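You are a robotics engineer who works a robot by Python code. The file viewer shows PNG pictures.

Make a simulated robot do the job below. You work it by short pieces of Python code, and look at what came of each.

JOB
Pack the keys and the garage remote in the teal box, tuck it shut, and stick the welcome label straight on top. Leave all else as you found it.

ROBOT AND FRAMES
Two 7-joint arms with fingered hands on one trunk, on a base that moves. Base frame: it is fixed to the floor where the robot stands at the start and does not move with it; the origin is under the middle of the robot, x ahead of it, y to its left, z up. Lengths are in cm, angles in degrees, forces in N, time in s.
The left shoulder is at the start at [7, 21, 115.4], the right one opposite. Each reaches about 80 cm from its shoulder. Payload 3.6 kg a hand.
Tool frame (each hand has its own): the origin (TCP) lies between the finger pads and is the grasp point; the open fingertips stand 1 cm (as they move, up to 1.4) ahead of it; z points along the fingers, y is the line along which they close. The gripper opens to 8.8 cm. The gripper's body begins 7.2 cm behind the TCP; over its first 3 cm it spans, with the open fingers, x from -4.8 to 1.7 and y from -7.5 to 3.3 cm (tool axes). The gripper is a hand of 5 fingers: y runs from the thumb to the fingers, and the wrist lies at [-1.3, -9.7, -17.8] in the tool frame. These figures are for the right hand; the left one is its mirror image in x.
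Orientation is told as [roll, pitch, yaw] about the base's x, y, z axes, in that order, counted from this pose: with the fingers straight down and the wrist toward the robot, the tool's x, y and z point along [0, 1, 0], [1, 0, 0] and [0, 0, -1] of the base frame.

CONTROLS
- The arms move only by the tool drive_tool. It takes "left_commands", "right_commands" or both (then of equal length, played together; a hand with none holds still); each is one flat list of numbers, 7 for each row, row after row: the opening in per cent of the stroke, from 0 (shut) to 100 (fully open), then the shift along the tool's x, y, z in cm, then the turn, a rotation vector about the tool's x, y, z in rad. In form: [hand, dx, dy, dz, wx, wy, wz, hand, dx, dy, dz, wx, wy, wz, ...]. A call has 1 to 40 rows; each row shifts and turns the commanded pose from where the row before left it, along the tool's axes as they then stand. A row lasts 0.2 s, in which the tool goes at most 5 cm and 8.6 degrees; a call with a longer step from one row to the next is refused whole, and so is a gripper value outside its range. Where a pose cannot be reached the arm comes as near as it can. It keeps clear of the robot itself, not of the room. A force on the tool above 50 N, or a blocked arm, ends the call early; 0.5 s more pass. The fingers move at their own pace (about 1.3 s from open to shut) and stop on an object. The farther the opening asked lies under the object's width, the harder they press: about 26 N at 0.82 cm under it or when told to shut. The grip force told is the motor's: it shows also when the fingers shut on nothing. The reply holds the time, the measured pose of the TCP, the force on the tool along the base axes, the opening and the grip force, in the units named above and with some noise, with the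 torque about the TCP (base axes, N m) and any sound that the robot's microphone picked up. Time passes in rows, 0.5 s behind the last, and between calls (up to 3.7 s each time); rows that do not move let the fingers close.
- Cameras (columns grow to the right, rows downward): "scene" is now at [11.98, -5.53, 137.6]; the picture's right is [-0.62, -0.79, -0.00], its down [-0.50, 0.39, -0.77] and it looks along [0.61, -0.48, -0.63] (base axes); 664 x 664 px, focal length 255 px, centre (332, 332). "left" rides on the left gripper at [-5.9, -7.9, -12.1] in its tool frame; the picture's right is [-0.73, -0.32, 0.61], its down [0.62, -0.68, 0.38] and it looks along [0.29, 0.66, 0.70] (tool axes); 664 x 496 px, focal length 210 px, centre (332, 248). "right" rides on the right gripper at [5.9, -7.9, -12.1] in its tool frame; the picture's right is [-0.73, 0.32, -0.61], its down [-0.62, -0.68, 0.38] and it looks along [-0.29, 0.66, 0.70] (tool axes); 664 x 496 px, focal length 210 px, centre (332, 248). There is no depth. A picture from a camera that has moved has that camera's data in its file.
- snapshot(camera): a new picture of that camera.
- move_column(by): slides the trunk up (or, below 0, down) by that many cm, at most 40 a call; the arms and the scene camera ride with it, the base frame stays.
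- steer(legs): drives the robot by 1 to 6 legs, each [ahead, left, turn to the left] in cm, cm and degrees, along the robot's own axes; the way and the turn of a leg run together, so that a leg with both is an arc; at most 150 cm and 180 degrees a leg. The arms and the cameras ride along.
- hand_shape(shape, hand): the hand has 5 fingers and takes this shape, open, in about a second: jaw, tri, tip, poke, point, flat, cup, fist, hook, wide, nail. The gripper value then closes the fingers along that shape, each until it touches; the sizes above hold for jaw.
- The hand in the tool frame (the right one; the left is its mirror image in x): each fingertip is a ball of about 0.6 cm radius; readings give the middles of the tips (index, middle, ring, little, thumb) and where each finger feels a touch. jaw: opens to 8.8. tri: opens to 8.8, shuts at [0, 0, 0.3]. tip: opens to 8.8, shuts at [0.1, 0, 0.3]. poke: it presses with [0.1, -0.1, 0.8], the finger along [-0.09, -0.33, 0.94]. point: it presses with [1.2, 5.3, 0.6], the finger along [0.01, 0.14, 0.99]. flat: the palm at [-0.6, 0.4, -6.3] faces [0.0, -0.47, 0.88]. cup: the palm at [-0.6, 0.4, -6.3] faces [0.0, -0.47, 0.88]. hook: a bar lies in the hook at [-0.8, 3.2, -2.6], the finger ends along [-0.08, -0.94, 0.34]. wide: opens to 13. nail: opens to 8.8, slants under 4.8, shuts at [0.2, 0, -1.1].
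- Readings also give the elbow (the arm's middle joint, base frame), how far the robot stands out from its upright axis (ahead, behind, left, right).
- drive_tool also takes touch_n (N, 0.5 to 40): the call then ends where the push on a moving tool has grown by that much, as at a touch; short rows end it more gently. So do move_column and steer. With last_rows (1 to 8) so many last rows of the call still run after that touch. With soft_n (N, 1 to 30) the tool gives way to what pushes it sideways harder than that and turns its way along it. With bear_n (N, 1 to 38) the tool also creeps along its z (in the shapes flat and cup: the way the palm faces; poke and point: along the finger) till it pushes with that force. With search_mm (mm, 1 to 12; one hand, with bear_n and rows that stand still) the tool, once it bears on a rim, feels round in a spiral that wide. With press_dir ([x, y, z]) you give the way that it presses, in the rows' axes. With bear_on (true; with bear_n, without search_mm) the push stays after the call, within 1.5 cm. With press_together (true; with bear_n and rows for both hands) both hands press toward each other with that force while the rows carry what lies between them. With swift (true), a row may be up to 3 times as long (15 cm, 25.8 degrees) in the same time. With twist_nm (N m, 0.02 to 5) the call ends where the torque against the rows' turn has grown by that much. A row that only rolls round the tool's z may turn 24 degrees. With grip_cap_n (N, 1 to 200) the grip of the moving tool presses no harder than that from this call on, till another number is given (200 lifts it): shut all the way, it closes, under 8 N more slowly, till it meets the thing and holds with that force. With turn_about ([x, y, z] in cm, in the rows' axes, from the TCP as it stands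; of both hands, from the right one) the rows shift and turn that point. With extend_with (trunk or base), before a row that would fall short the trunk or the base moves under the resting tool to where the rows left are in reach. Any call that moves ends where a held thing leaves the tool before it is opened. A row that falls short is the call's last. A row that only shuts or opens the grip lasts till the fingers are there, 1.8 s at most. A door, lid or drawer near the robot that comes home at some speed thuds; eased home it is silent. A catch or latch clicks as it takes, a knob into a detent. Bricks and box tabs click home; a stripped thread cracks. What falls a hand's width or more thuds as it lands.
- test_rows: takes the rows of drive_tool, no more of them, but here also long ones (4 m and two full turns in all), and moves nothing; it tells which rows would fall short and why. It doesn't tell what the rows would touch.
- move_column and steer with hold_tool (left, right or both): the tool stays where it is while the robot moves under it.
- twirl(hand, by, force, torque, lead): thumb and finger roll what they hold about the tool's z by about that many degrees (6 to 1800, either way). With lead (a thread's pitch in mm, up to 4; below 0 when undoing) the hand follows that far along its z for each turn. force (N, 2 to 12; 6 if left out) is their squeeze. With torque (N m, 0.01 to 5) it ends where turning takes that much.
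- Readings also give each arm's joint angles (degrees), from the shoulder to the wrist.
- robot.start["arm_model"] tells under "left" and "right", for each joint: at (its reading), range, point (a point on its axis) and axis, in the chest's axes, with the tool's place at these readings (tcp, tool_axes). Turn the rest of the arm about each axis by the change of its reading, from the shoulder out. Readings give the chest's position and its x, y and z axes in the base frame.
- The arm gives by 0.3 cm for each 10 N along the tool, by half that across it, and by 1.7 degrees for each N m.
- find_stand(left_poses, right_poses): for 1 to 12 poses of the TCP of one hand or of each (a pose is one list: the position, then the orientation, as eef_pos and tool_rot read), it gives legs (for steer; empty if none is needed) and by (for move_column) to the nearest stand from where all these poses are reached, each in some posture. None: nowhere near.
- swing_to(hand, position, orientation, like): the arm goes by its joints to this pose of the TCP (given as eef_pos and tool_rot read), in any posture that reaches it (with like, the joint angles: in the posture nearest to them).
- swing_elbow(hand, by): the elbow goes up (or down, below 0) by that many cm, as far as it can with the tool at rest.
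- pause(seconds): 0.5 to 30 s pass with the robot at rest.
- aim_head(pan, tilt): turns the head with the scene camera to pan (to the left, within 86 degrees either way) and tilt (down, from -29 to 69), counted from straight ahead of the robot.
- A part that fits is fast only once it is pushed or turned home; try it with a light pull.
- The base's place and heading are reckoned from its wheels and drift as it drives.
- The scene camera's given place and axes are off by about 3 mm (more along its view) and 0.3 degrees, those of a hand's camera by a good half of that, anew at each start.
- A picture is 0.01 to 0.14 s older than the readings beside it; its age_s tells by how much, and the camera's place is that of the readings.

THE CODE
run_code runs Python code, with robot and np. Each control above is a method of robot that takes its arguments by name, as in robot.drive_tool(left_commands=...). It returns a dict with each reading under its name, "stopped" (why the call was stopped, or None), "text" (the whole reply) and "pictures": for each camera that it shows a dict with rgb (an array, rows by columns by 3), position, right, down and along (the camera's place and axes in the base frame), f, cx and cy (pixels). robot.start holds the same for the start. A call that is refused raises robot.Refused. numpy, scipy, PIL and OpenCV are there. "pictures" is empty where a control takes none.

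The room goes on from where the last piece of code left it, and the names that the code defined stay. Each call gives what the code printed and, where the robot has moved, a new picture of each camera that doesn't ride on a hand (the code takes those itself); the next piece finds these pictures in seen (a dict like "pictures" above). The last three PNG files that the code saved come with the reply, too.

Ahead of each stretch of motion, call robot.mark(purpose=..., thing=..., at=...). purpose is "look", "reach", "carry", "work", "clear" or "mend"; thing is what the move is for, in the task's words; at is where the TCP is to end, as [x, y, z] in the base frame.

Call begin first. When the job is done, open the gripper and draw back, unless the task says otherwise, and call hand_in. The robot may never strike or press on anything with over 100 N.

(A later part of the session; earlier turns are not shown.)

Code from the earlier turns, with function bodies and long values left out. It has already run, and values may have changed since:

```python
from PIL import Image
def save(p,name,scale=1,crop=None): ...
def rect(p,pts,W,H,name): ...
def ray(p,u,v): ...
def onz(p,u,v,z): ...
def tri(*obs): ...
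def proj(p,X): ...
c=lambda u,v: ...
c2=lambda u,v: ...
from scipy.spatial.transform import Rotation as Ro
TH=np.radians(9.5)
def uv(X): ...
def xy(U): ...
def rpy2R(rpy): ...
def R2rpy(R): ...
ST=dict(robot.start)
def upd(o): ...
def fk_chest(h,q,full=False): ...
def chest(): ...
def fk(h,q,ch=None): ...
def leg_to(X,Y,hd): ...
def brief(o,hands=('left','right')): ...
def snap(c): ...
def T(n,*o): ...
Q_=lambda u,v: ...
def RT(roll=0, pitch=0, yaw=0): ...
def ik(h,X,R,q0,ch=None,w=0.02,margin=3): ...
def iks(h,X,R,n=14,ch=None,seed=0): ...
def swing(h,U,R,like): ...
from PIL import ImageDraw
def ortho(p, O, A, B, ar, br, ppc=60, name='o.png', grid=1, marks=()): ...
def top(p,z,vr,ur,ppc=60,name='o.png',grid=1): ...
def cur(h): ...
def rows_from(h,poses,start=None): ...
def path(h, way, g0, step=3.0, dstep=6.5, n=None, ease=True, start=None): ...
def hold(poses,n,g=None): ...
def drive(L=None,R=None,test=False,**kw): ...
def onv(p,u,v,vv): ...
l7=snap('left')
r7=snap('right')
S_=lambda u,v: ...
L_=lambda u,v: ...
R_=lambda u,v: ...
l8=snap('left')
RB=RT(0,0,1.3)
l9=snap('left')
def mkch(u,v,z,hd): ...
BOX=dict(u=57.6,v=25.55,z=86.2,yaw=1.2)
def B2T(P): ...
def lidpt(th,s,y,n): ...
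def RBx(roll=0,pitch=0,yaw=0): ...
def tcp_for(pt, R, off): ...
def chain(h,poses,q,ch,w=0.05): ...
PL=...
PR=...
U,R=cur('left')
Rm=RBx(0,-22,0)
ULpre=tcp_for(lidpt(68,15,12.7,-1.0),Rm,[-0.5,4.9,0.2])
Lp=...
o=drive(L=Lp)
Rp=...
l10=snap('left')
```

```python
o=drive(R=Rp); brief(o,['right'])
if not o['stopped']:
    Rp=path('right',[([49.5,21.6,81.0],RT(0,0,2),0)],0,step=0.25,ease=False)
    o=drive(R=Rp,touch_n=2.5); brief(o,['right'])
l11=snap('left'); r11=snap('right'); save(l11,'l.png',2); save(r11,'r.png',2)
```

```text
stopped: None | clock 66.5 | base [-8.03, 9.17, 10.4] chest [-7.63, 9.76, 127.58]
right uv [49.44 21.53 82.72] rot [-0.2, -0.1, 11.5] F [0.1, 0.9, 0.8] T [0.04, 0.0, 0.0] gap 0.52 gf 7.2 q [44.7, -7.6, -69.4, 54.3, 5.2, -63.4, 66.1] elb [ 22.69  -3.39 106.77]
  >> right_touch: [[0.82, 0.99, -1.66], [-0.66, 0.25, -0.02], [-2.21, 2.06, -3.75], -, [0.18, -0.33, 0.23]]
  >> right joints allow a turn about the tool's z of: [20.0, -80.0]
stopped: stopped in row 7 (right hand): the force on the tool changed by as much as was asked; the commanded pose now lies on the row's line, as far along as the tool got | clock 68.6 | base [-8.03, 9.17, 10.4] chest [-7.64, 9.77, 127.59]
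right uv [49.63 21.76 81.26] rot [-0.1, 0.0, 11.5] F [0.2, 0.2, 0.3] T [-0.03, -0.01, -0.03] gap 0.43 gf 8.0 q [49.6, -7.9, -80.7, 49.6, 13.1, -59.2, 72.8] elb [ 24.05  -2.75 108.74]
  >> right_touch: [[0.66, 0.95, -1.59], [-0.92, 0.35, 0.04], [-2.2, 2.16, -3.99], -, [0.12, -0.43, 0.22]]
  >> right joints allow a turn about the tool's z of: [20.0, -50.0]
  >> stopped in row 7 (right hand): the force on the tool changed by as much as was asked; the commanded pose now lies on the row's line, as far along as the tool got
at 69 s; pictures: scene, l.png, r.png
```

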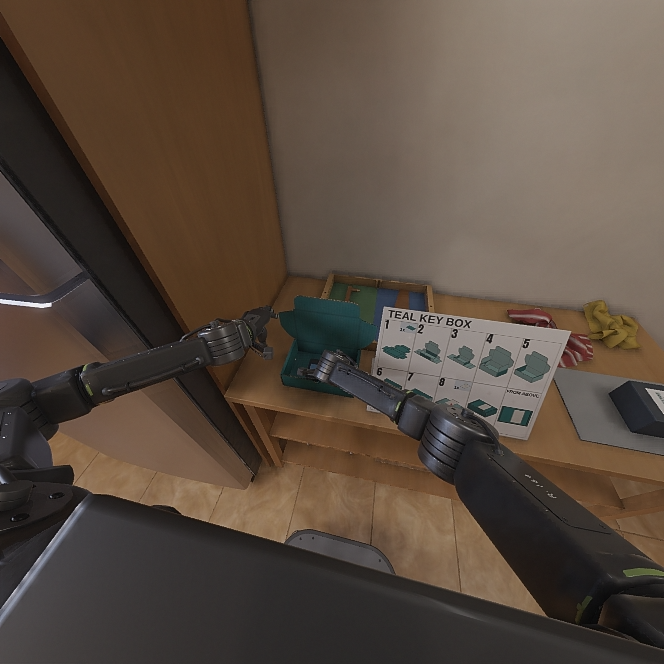

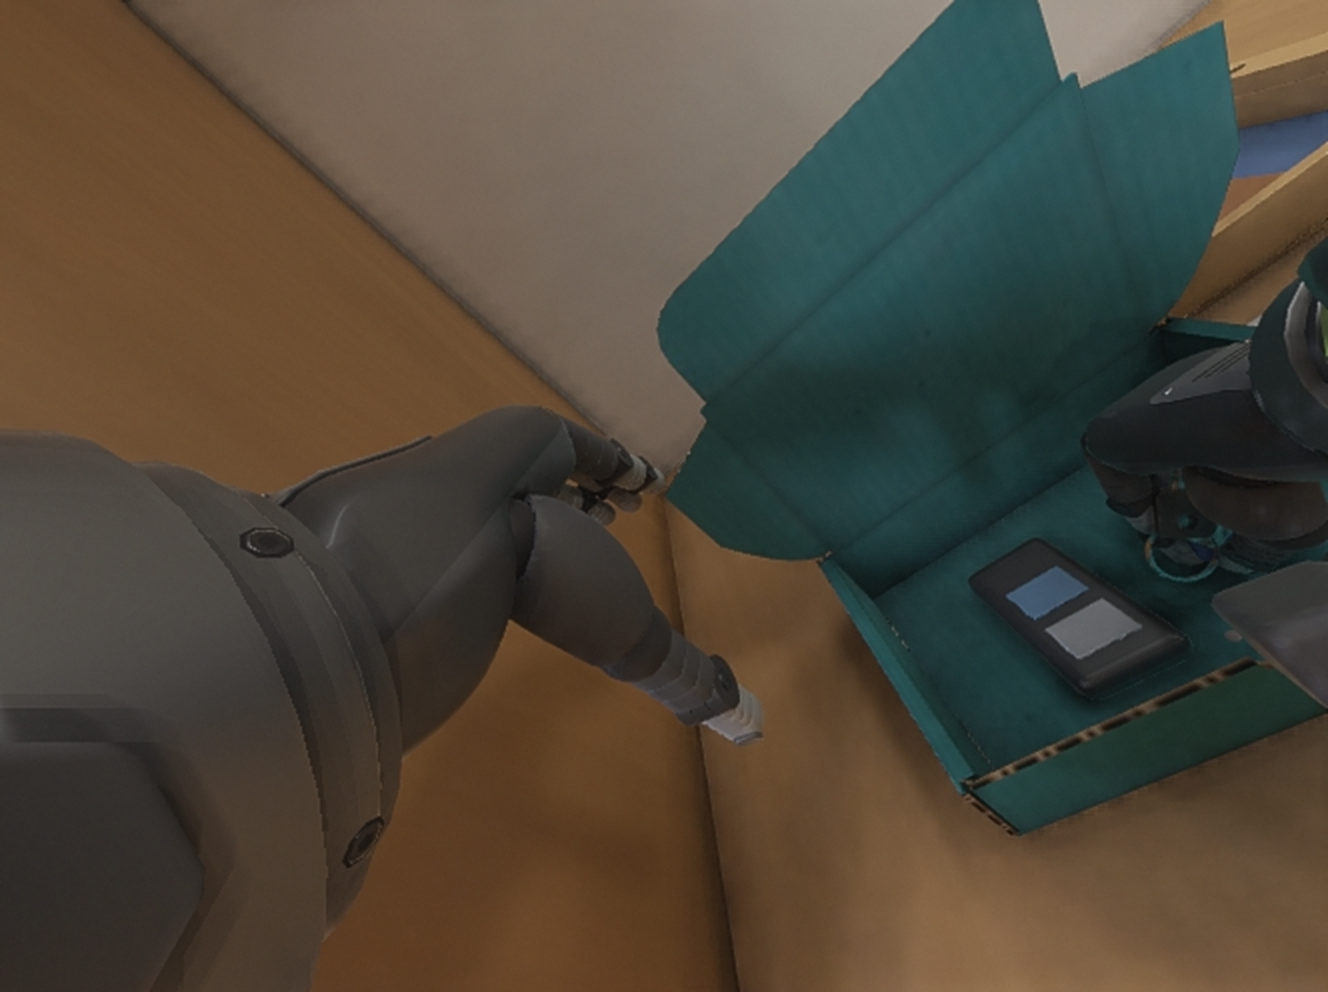

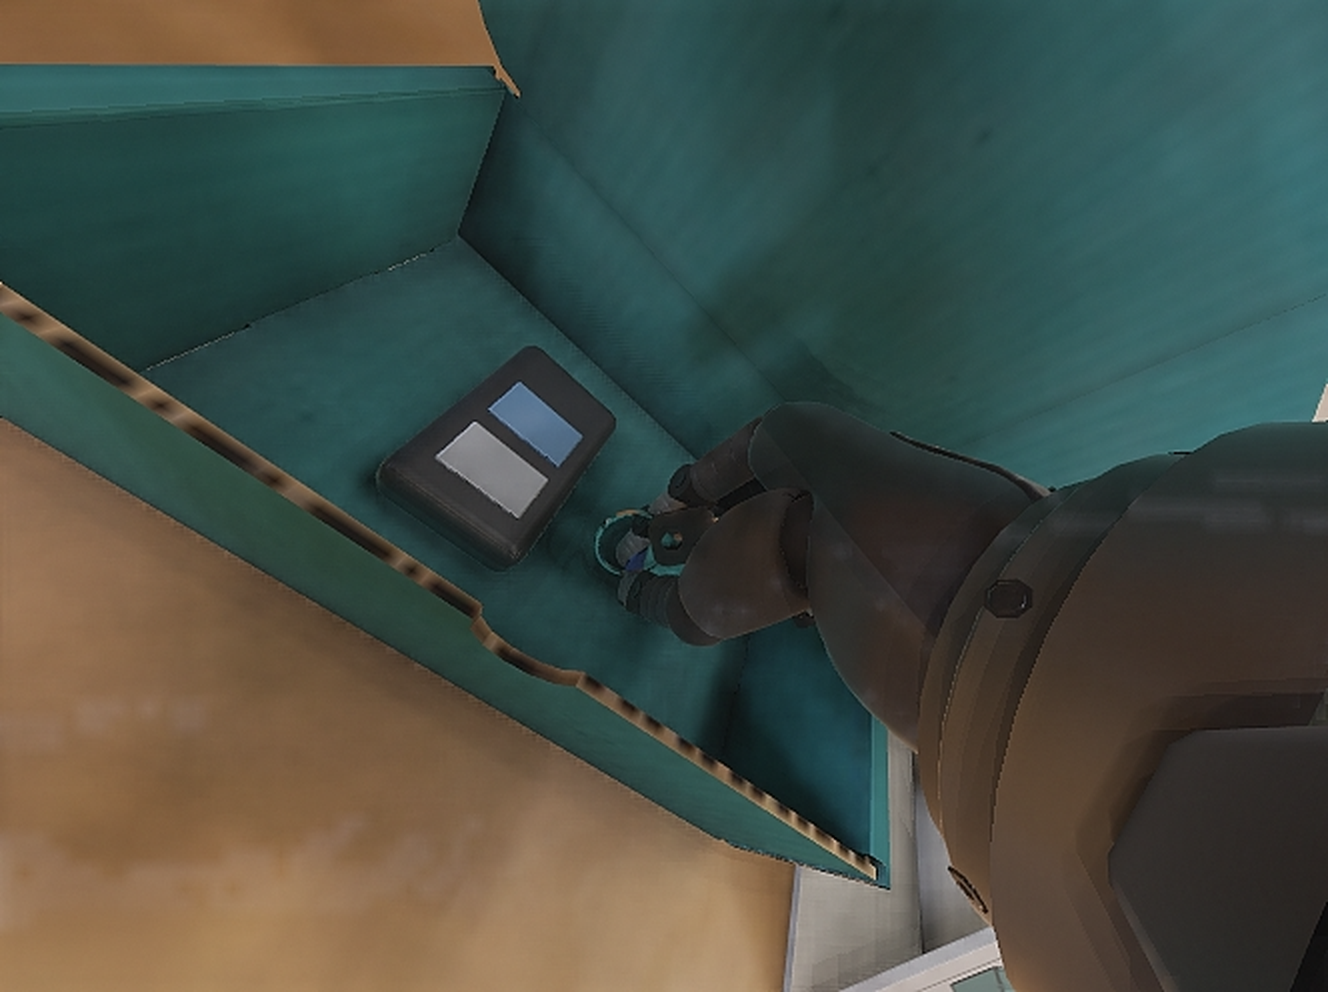

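```python
robot.mark(purpose='clear',thing='keys',at=xy([50.5,22.5,90]).tolist())
U,R=cur('right')
Rp=[(U+[1.4*t,0,0.15*t],R,80*t) for t in np.linspace(1/7,1,7)]
Rp+=path('right',[(U+[1.4,0,3],R,80),([50.2,22.3,90],RT(0,-8,2),80)],80,step=1.8,start=Rp[-1][:2])
o=drive(R=Rp); brief(o,['right'])
l12=snap('left'); r12=snap('right'); p12=snap('scene'); save(l12,'l.png',2); save(r12,'r.png',2)
```

```text
stopped: None | clock 72.8 | base [-8.03, 9.17, 10.4] chest [-7.63, 9.89, 127.75]
right uv [50.26 22.04 89.9 ] rot [0.3, -7.9, 11.4] F [0.4, -0.5, -0.6] T [0.0, 0.02, 0.03] gap 7.23 gf 0.2 q [58.9, -0.8, -87.6, 70.3, 14.7, -71.0, 82.3] elb [ 27.28  -6.8  111.88]
  >> right joints allow a turn about the tool's z of: [40.0, -60.0]
at 73 s; pictures: scene, l.png, r.png
```

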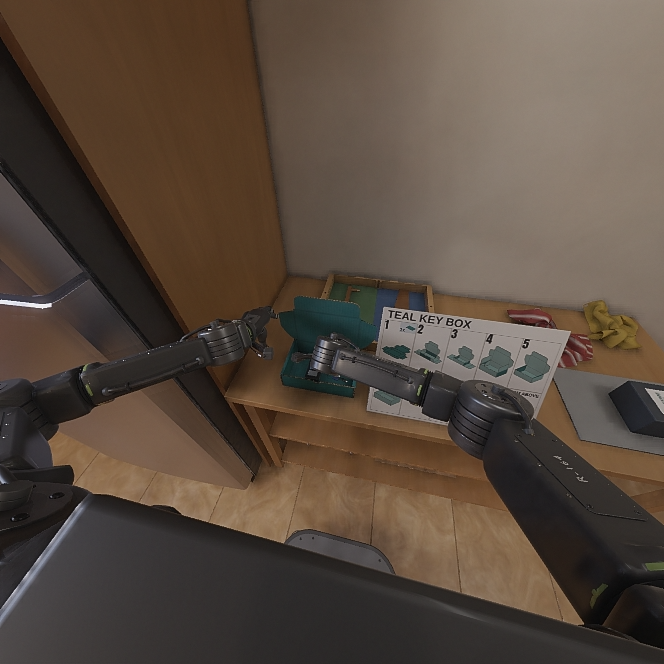

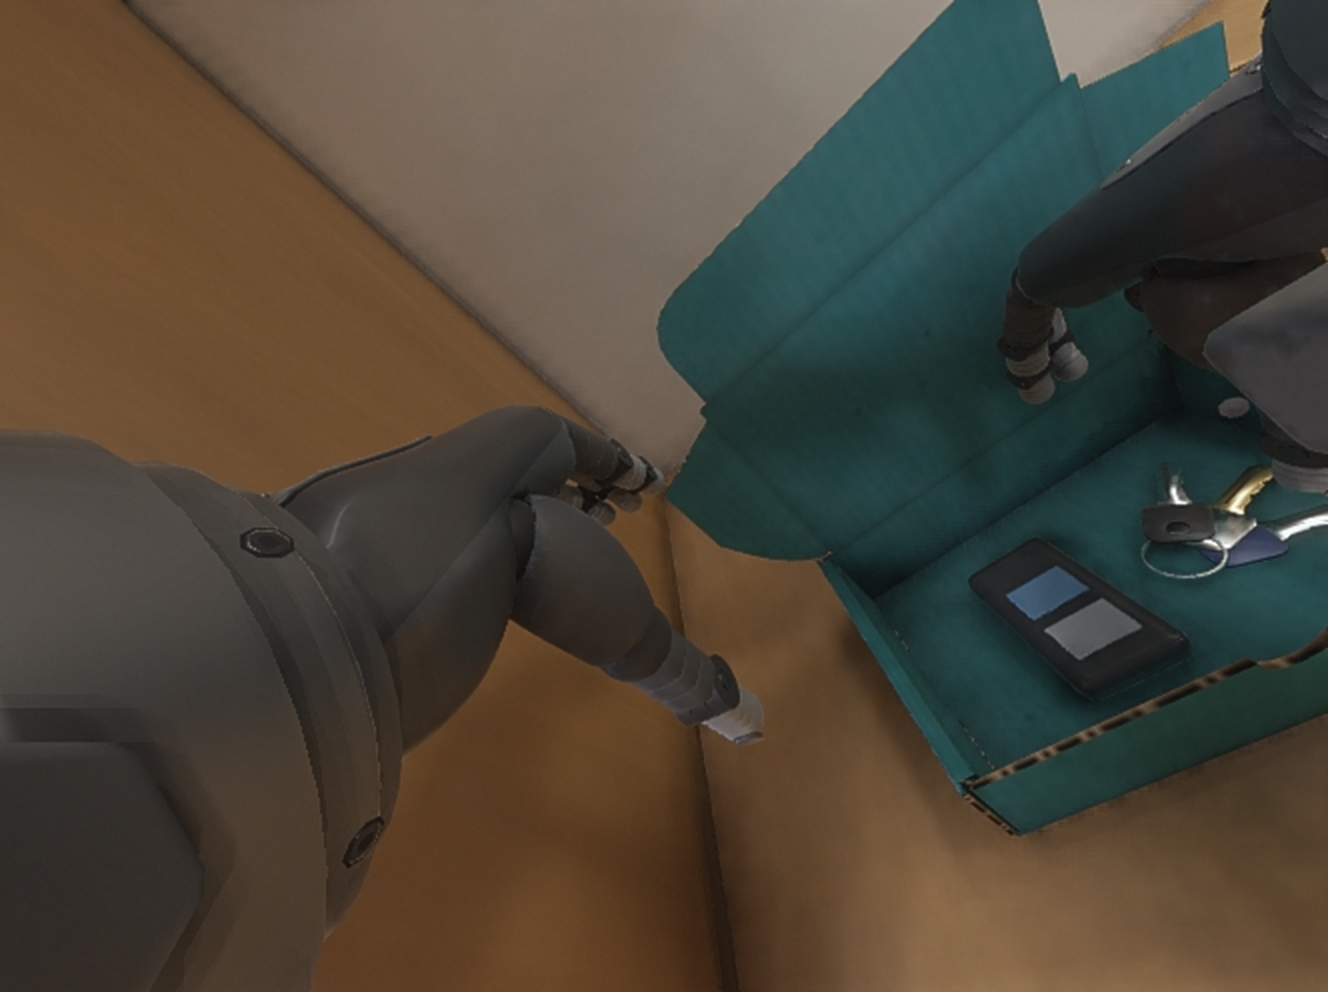

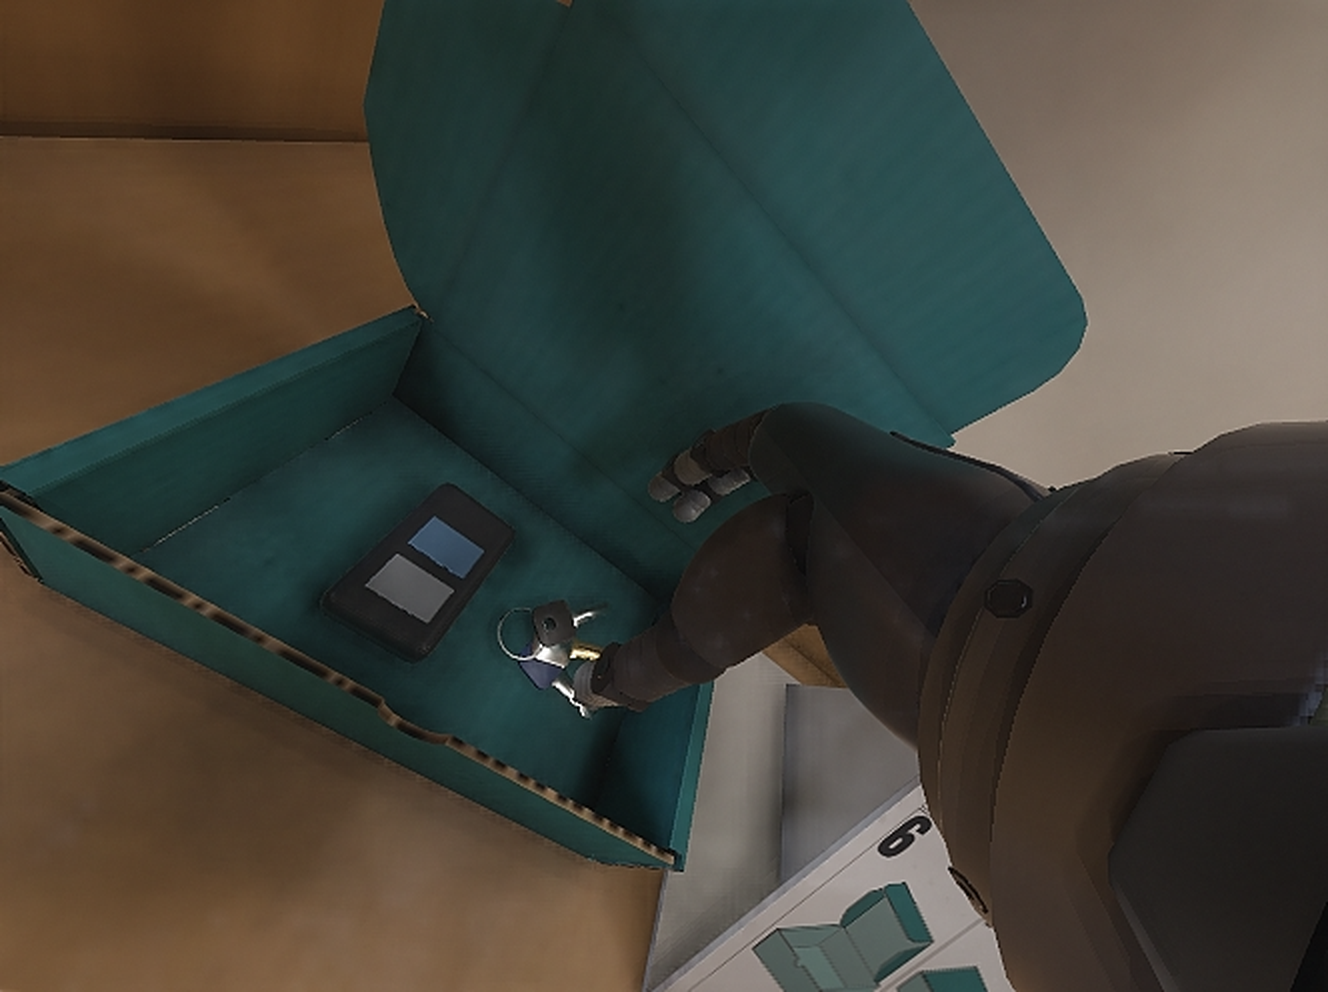

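```python
H=lambda p,u,v:(p,u/2,v/2)
K={}
K['BLt']=T('BL top outer',H(l12,818,562),H(r11,495,66),H(r12,413,306))
K['BRt']=T('BR top outer',H(l10,1168,318),H(l8,884,282),H(l9,832,111),H(l7,748,339),H(r7,455,218))
K['FLt']=T('FL top outer',H(l12,958,793),H(l8,611,879),H(l9,413,950))
K['FRt']=T('FR top outer',H(r12,684,871),H(r11,889,889),H(l8,1327,499),H(r7,290,243))
K['FLb']=T('FL bot',H(l12,1020,835),H(r12,42,583))
K['BLf']=T('BL floor',H(r12,393,394),H(r11,458,234),H(l12,876,597))
K['tcL']=T('tuck crease L',H(l12,700,413),H(l8,278,451),H(l7,425,409))
K['tcR']=T('tuck crease R',H(l10,1074,73),H(l7,608,191),H(r12,955,443))
K['wR']=T('wing tip R',H(l10,1223,21),H(l7,693,160))
K['wL']=T('wing tip L',H(l10,667,496),S_(198,650))
K['wrR']=T('wing root R',H(l10,1080,89),H(l7,617,196))
K['wrL']=T('wing root L',H(l10,706,424),H(l8,301,459),H(r12,570,7))
T('notch R',H(r12,448,738),H(r11,580,676),H(l8,910,712),H(l9,822,703))
T('notch L',H(r12,383,698),H(r11,480,605),H(l12,1254,661),H(l9,720,760))
```

```text
BL top outer [57.53 36.64 86.  ] [0.02 0.04 0.05]
BR top outer [57.38 15.16 86.44] [0.25 0.05 0.18 0.38 0.25]
FL top outer [43.59 36.49 85.94] [0.07 0.09 0.03]
FR top outer [43.94 14.67 86.27] [0.11 0.24 0.05 0.35]
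FL bot [43.49 36.11 80.33] [0.06 0.06]
BL floor [56.75 35.53 80.89] [0.15 0.24 0.25]
tuck crease L [57.45 35.52 99.43] [0.07 0.11 0.17]
tuck crease R [57.81 16.02 99.38] [0.13 0.17 0.08]
wing tip R [57.9  11.19 96.93] [0.13 0.13]
wing tip L [57.97 40.41 96.71] [0.02 0.02]
wing root R [58.05 15.84 98.72] [0.05 0.05]
wing root L [57.57 35.69 98.73] [0.06 0.04 0.09]
notch R [43.94 24.28 85.77] [0.07 0.11 0.04 0.14]
notch L [43.94 26.51 85.76] [0.03 0.09 0.02 0.12]
at 73 s; pictures: none, as the robot has not moved
```

```python
BOX=dict(u=57.55,v=25.78,z=86.1,yaw=1.1)
a=ortho(l10,lidpt(91,0,0,0),lidpt(91,0,1,0)-lidpt(91,0,0,0),lidpt(91,1,0,0)-lidpt(91,0,0,0),(16,-16),(-1,20),40,'a.png')
WING=[(0.4,0),(1.0,1.4),(2.2,2.9),(3.8,4.0),(5.8,4.7),(10.7,4.7),(12.6,0)]
def model(th,pl,pr,pt):
    L=[]
    W=10.75;D=13.85
    for z in (0,-6.1): L.append([B2T(P) for P in [(0.05,W,z),(-D,W,z),(-D,-W,z),(0.05,-W,z),(0.05,W,z)]])
    for y in (W,-W): L.append([B2T((-D,y,0)),B2T((-D,y,-6.1))]); L.append([B2T((-D,y*0.92,0)),B2T((0,y*0.92,0))])
    L.append([lidpt(th,*P) for P in [(0,9.8,0),(13.3,9.8,0),(13.3,-9.8,0),(0,-9.8,0)]])
    for sg,ph in ((1,pl),(-1,pr)):
        f=np.radians(ph); L.append([lidpt(th,s,sg*(9.8+d*np.cos(f)),d*np.sin(f)) for s,d in WING])
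    f=np.radians(pt); L.append([lidpt(th,13.3+d*np.cos(f),y,d*np.sin(f)) for y,d in [(9.6,0),(9.6,3.3),(9.1,4.6),(7.8,5.2),(-7.8,5.2),(-9.1,4.6),(-9.6,3.3),(-9.6,0)]])
    return L
def over(p,L,name,scale=2,crop=None,gain=1.4):
    im=Image.fromarray(np.clip(np.asarray(p['rgb']).astype(float)*gain,0,255).astype(np.uint8)); x0,y0=(crop[:2] if crop else (0,0))
    if crop: im=im.crop(crop)
    im=im.resize((int(im.width*scale),int(im.height*scale)),Image.LANCZOS); dr=ImageDraw.Draw(im)
    for ln in L:
        pts=[]
        for A,B in zip(ln[:-1],ln[1:]):
            for t in np.linspace(0,1,8):
                X=xy(A+(B-A)*t)
                if (X-p['position'])@p['along']>0.5: pts.append(tuple((proj(p,X)-[x0,y0])*scale))
        if len(pts)>1: dr.line(pts,fill=(255,60,60),width=1)
    im.save(name)
over(l12,model(91,0,0,0),'l.png'); over(r12,model(91,0,0,0),'r.png')
```

```text
at 73 s; pictures: a.png, l.png, r.png
```

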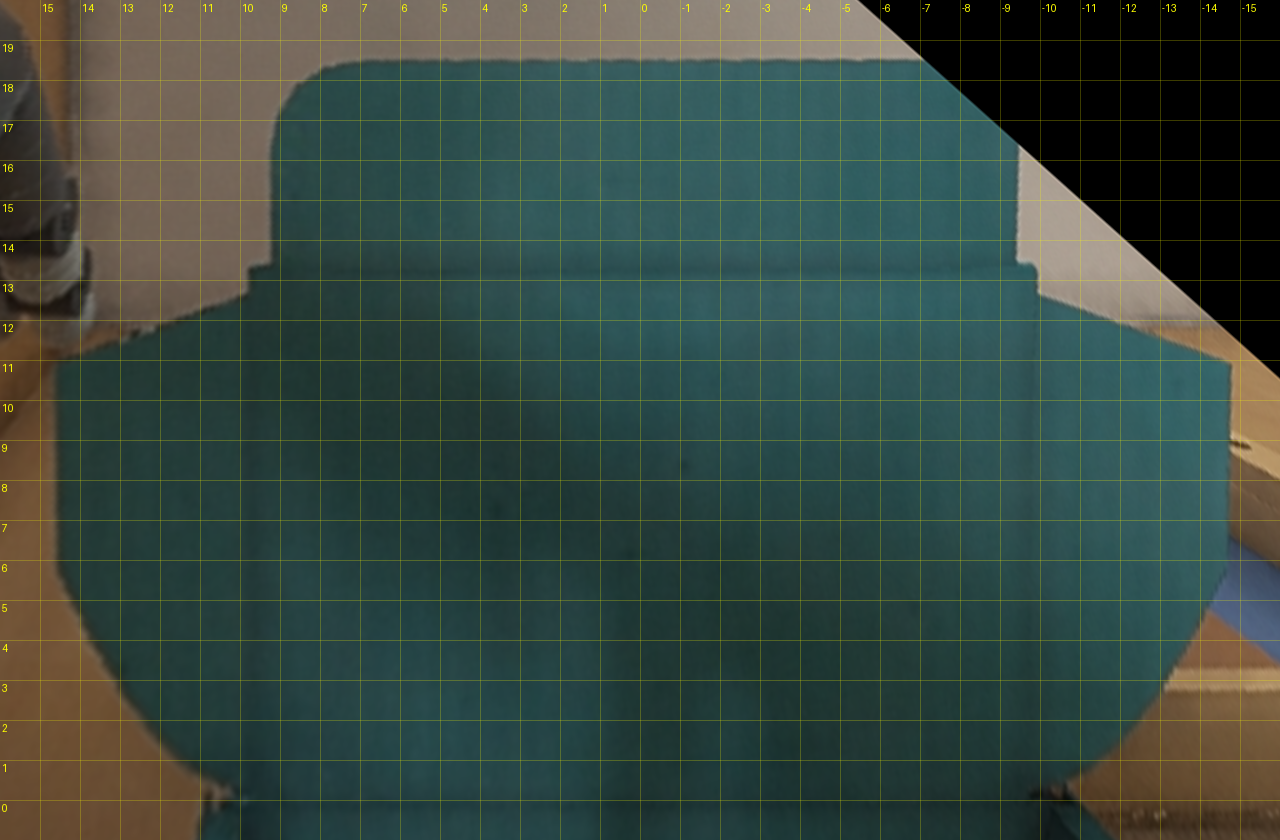

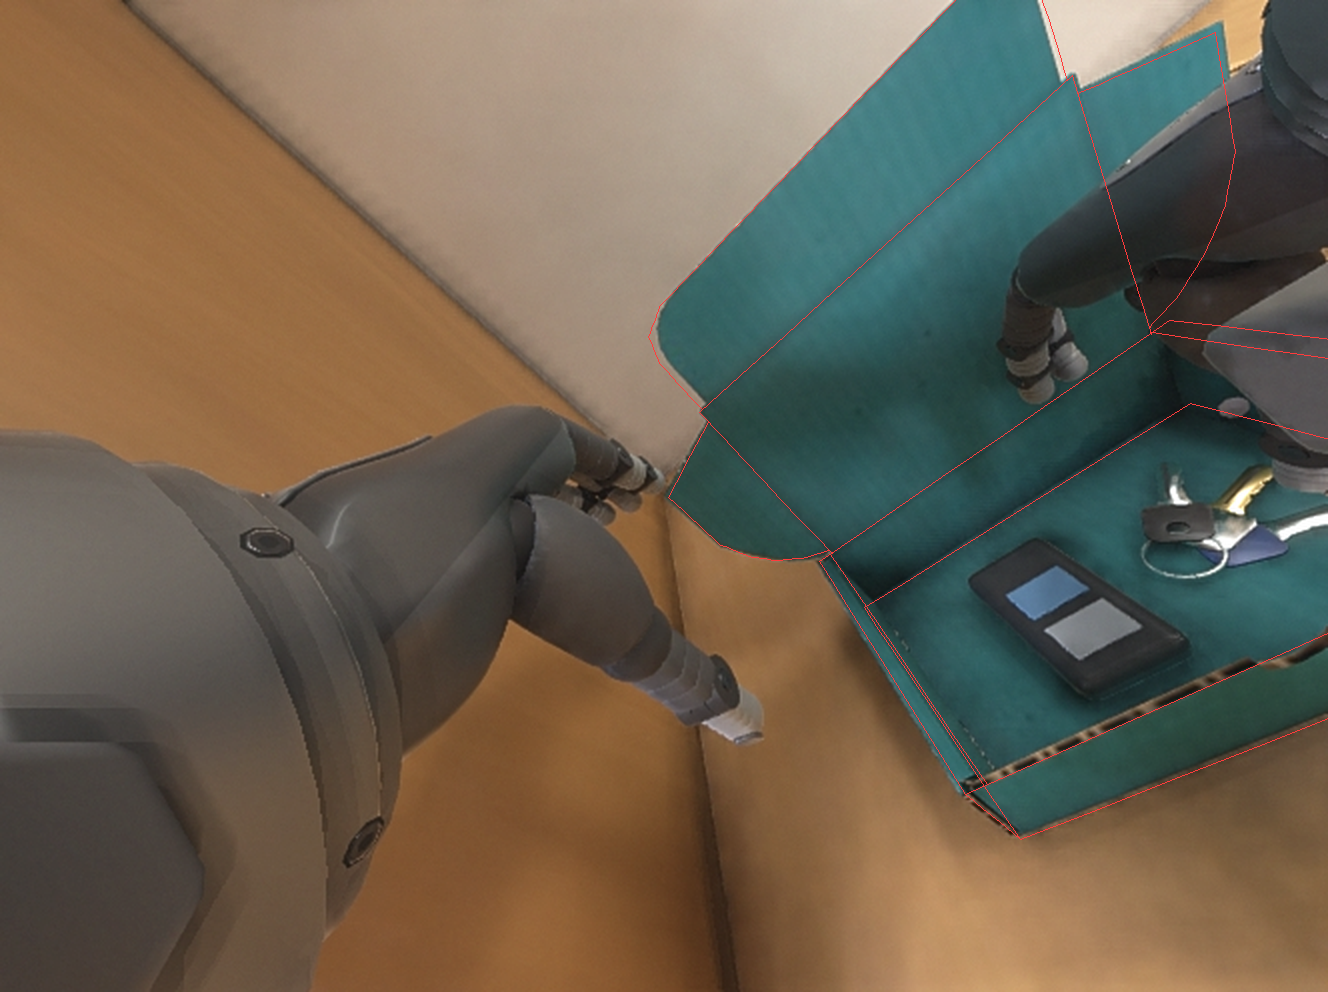

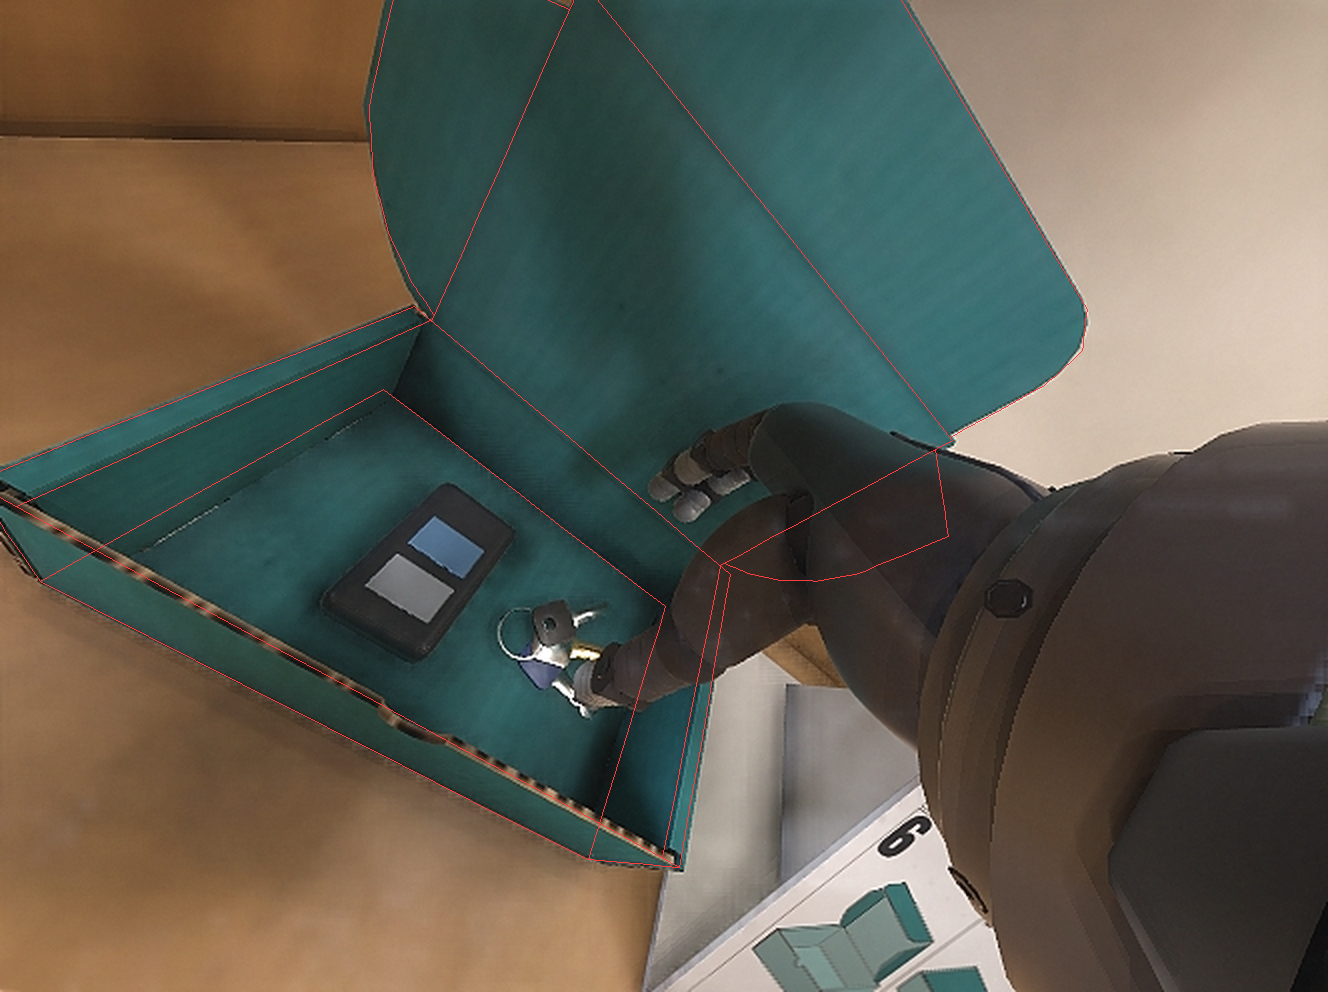

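```python
WING=[(0.2,0),(1.0,1.8),(2.7,3.2),(5.7,4.8),(10.95,4.8),(12.6,0)]
robot.mark(purpose='reach',thing='lid of the teal box',at=xy([56.8,25,102.2]).tolist())
Rm=RBx(0,-22,0)
Rp=path('right',[([50.6,23.6,99],RBx(0,-19,0),70),([52.6,24.6,104.6],Rm,62),([56.0,25,105.0],Rm,55),([56.9,25,102.25],Rm,45)],80,step=2.3)
print(drive(R=Rp,test=True)['text'])
for U,R,g in Rp: 
    f=U+uv(R@np.array([0,0.6+0.044*g,0.3])); print(U,'finger',f)
```

```text
every row is in reach
right fingertips at the last pose, as now bent (base frame): [[55.6, 35.6, 103.6], [55.8, 34.1, 103.7], [50.0, 31.6, 106.5], [49.8, 30.6, 107.0], [48.1, 33.4, 100.6]]
[50.26 22.18 90.74] finger [54.34 22.31 91.08]
[50.28 22.46 92.42] finger [54.27 22.58 92.88]
[50.34 22.81 94.48] finger [54.21 22.92 95.09]
[50.44 23.17 96.51] finger [54.18 23.25 97.26]
[50.56 23.51 98.51] finger [54.17 23.59 99.39]
[ 50.84  23.87 100.7 ] finger [ 54.32  23.94 101.63]
[ 51.5   24.23 103.04] finger [ 54.84  24.3  103.99]
[ 52.44  24.56 104.52] finger [ 55.66  24.62 105.48]
[ 54.38  24.86 104.89] finger [ 57.43  24.92 105.8 ]
[ 56.19  25.   104.93] finger [ 59.04  25.05 105.76]
[ 56.8   25.   103.41] finger [ 59.42  25.05 104.14]
[ 56.9   25.   102.25] finger [ 59.4   25.05 102.94]
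at 73 s; pictures: scene
```

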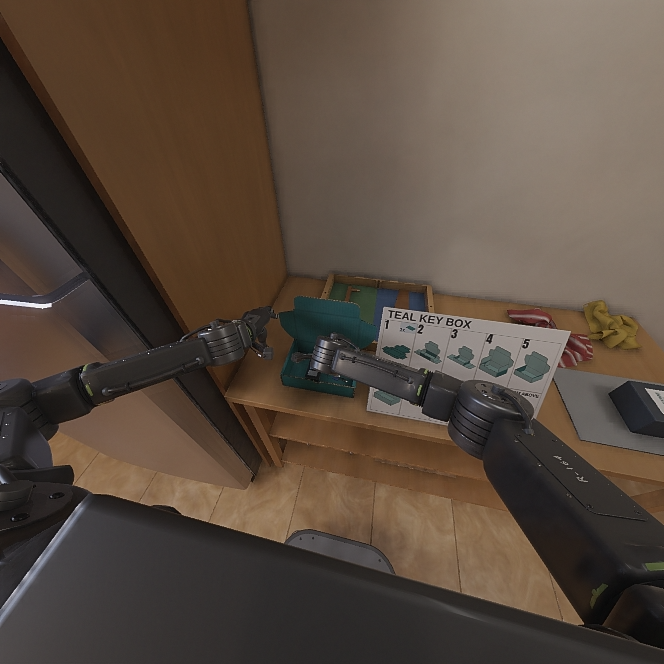

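```python
Rp=path('right',[([50.6,20.3,97],RBx(0,-17,0),72),([52.4,20.3,104.8],Rm,62),([56.2,22.5,105.7],Rm,55),([56.9,23.3,102.25],Rm,45)],80,step=2.2)
print(drive(R=Rp,test=True)['text'].split('\n')[0])
o=drive(R=Rp); brief(o,['right'])
r13=snap('right'); l13=snap('left'); over(r13,model(91,0,0,0),'r.png'); over(l13,model(91,0,0,0),'l.png')
```

```text
every row is in reach
stopped: None | clock 76.0 | base [-8.03, 9.17, 10.4] chest [-7.62, 9.9, 127.72]
right uv [ 56.77  23.49 102.32] rot [-0.2, -22.1, 10.7] F [-1.1, -0.8, 0.8] T [0.01, -0.01, 0.02] gap 3.89 gf 0.1 q [77.2, -3.2, -95.8, 69.5, 19.1, -71.5, 89.6] elb [ 30.45  -5.23 120.47]
  >> right joints allow a turn about the tool's z of: [40.0, -60.0]
at 76 s; pictures: scene, r.png, l.png
```

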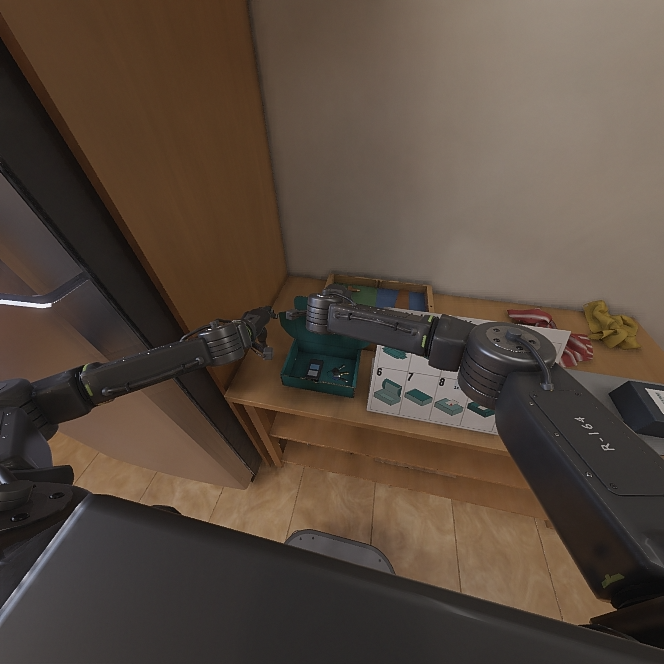

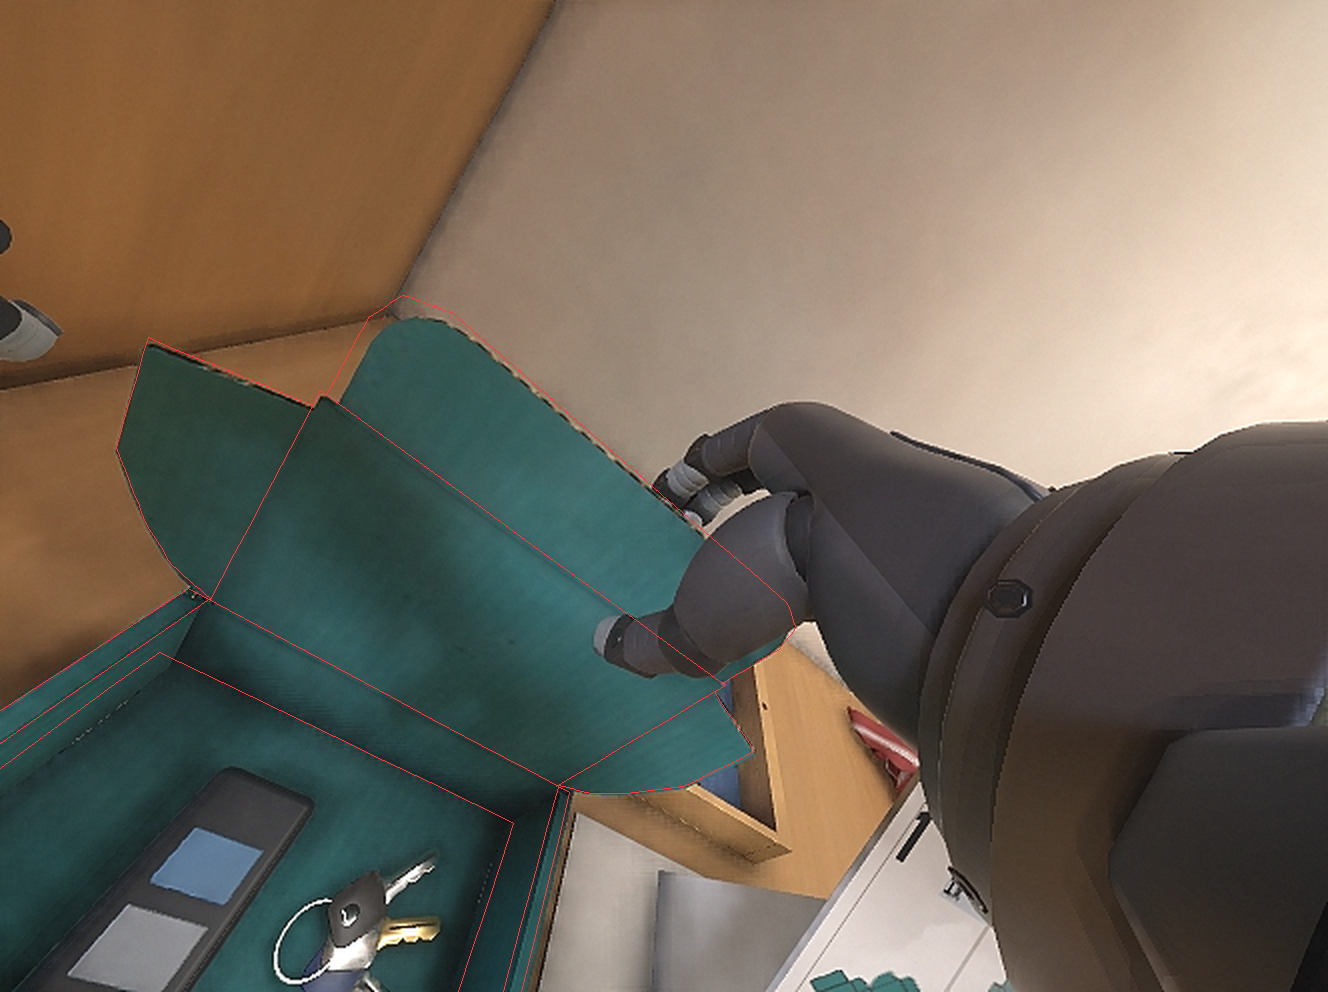

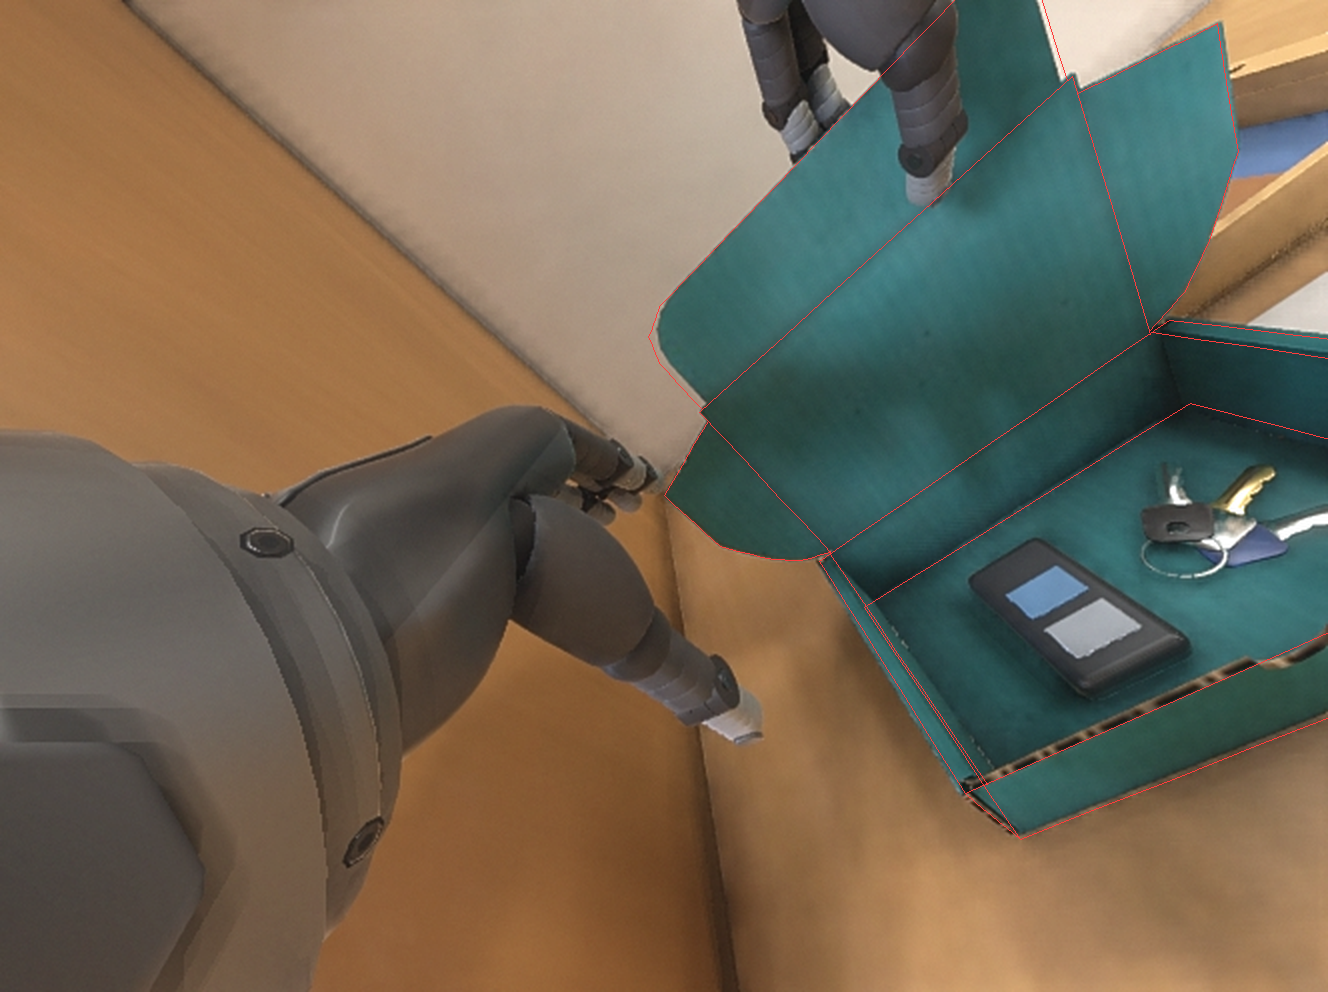

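```python
robot.mark(purpose='work',thing='lid of the teal box',at=xy([53,23.4,101.7]).tolist())
U,R=cur('right')
o=drive(R=[(U,R,0)]*2,grip_cap_n=12); brief(o,['right'])
U,R=cur('right'); off=U-lidpt(91,13.3,0,0)
Rp=[(lidpt(91-16*t,13.3-0.08*t,0,0)+off,R,0) for t in (0.08,0.24,0.45,0.66,0.84,0.96,1)]
o=drive(R=hold(Rp,2)); brief(o,['right'])
r13=snap('right'); l13=snap('left'); over(r13,model(75,0,0,8),'r.png'); over(l13,model(75,0,0,8),'l.png')
```

```text
stopped: None | clock 78.2 | base [-8.03, 9.17, 10.4] chest [-7.61, 9.91, 127.71]
right uv [ 56.78  23.48 102.31] rot [-0.2, -22.0, 10.6] F [-0.2, 0.4, 0.2] T [0.02, 0.06, -0.08] gap 0.0 gf 11.7 q [77.2, -3.2, -95.8, 69.5, 19.3, -71.5, 89.6] elb [ 30.45  -5.23 120.47]
  >> left_mean force: [0.06, -0.11, -0.06]
  >> right_mean force: [-0.14, 0.26, 0.19]
  >> right_touch: [[0.79, 0.04, 0.28], [-0.82, -0.01, 0.09], -, -, [-0.03, -0.44, 0.4]]
  >> right joints allow a turn about the tool's z of: [40.0, -60.0]
stopped: None | clock 80.1 | base [-8.03, 9.16, 10.4] chest [-7.64, 9.85, 127.72]
right uv [ 53.19  23.3  101.99] rot [-0.2, -22.2, 10.7] F [0.4, -1.9, 3.1] T [-0.01, 0.0, -0.07] gap 0.0 gf 12.5 q [75.9, -1.0, -96.2, 78.9, 16.8, -78.3, 92.7] elb [ 30.52  -6.56 119.88]
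  >> left_mean force: [0.19, 0.04, -0.24]
  >> right_mean force: [0.78, -0.75, 2.26]
  >> right_touch: [[0.93, -0.08, 0.3], [-0.82, 0.0, 0.14], -, -, [0.03, -0.28, 0.27]]
  >> right joints allow a turn about the tool's z of: [40.0, -70.0]
at 80 s; pictures: scene, r.png, l.png
```

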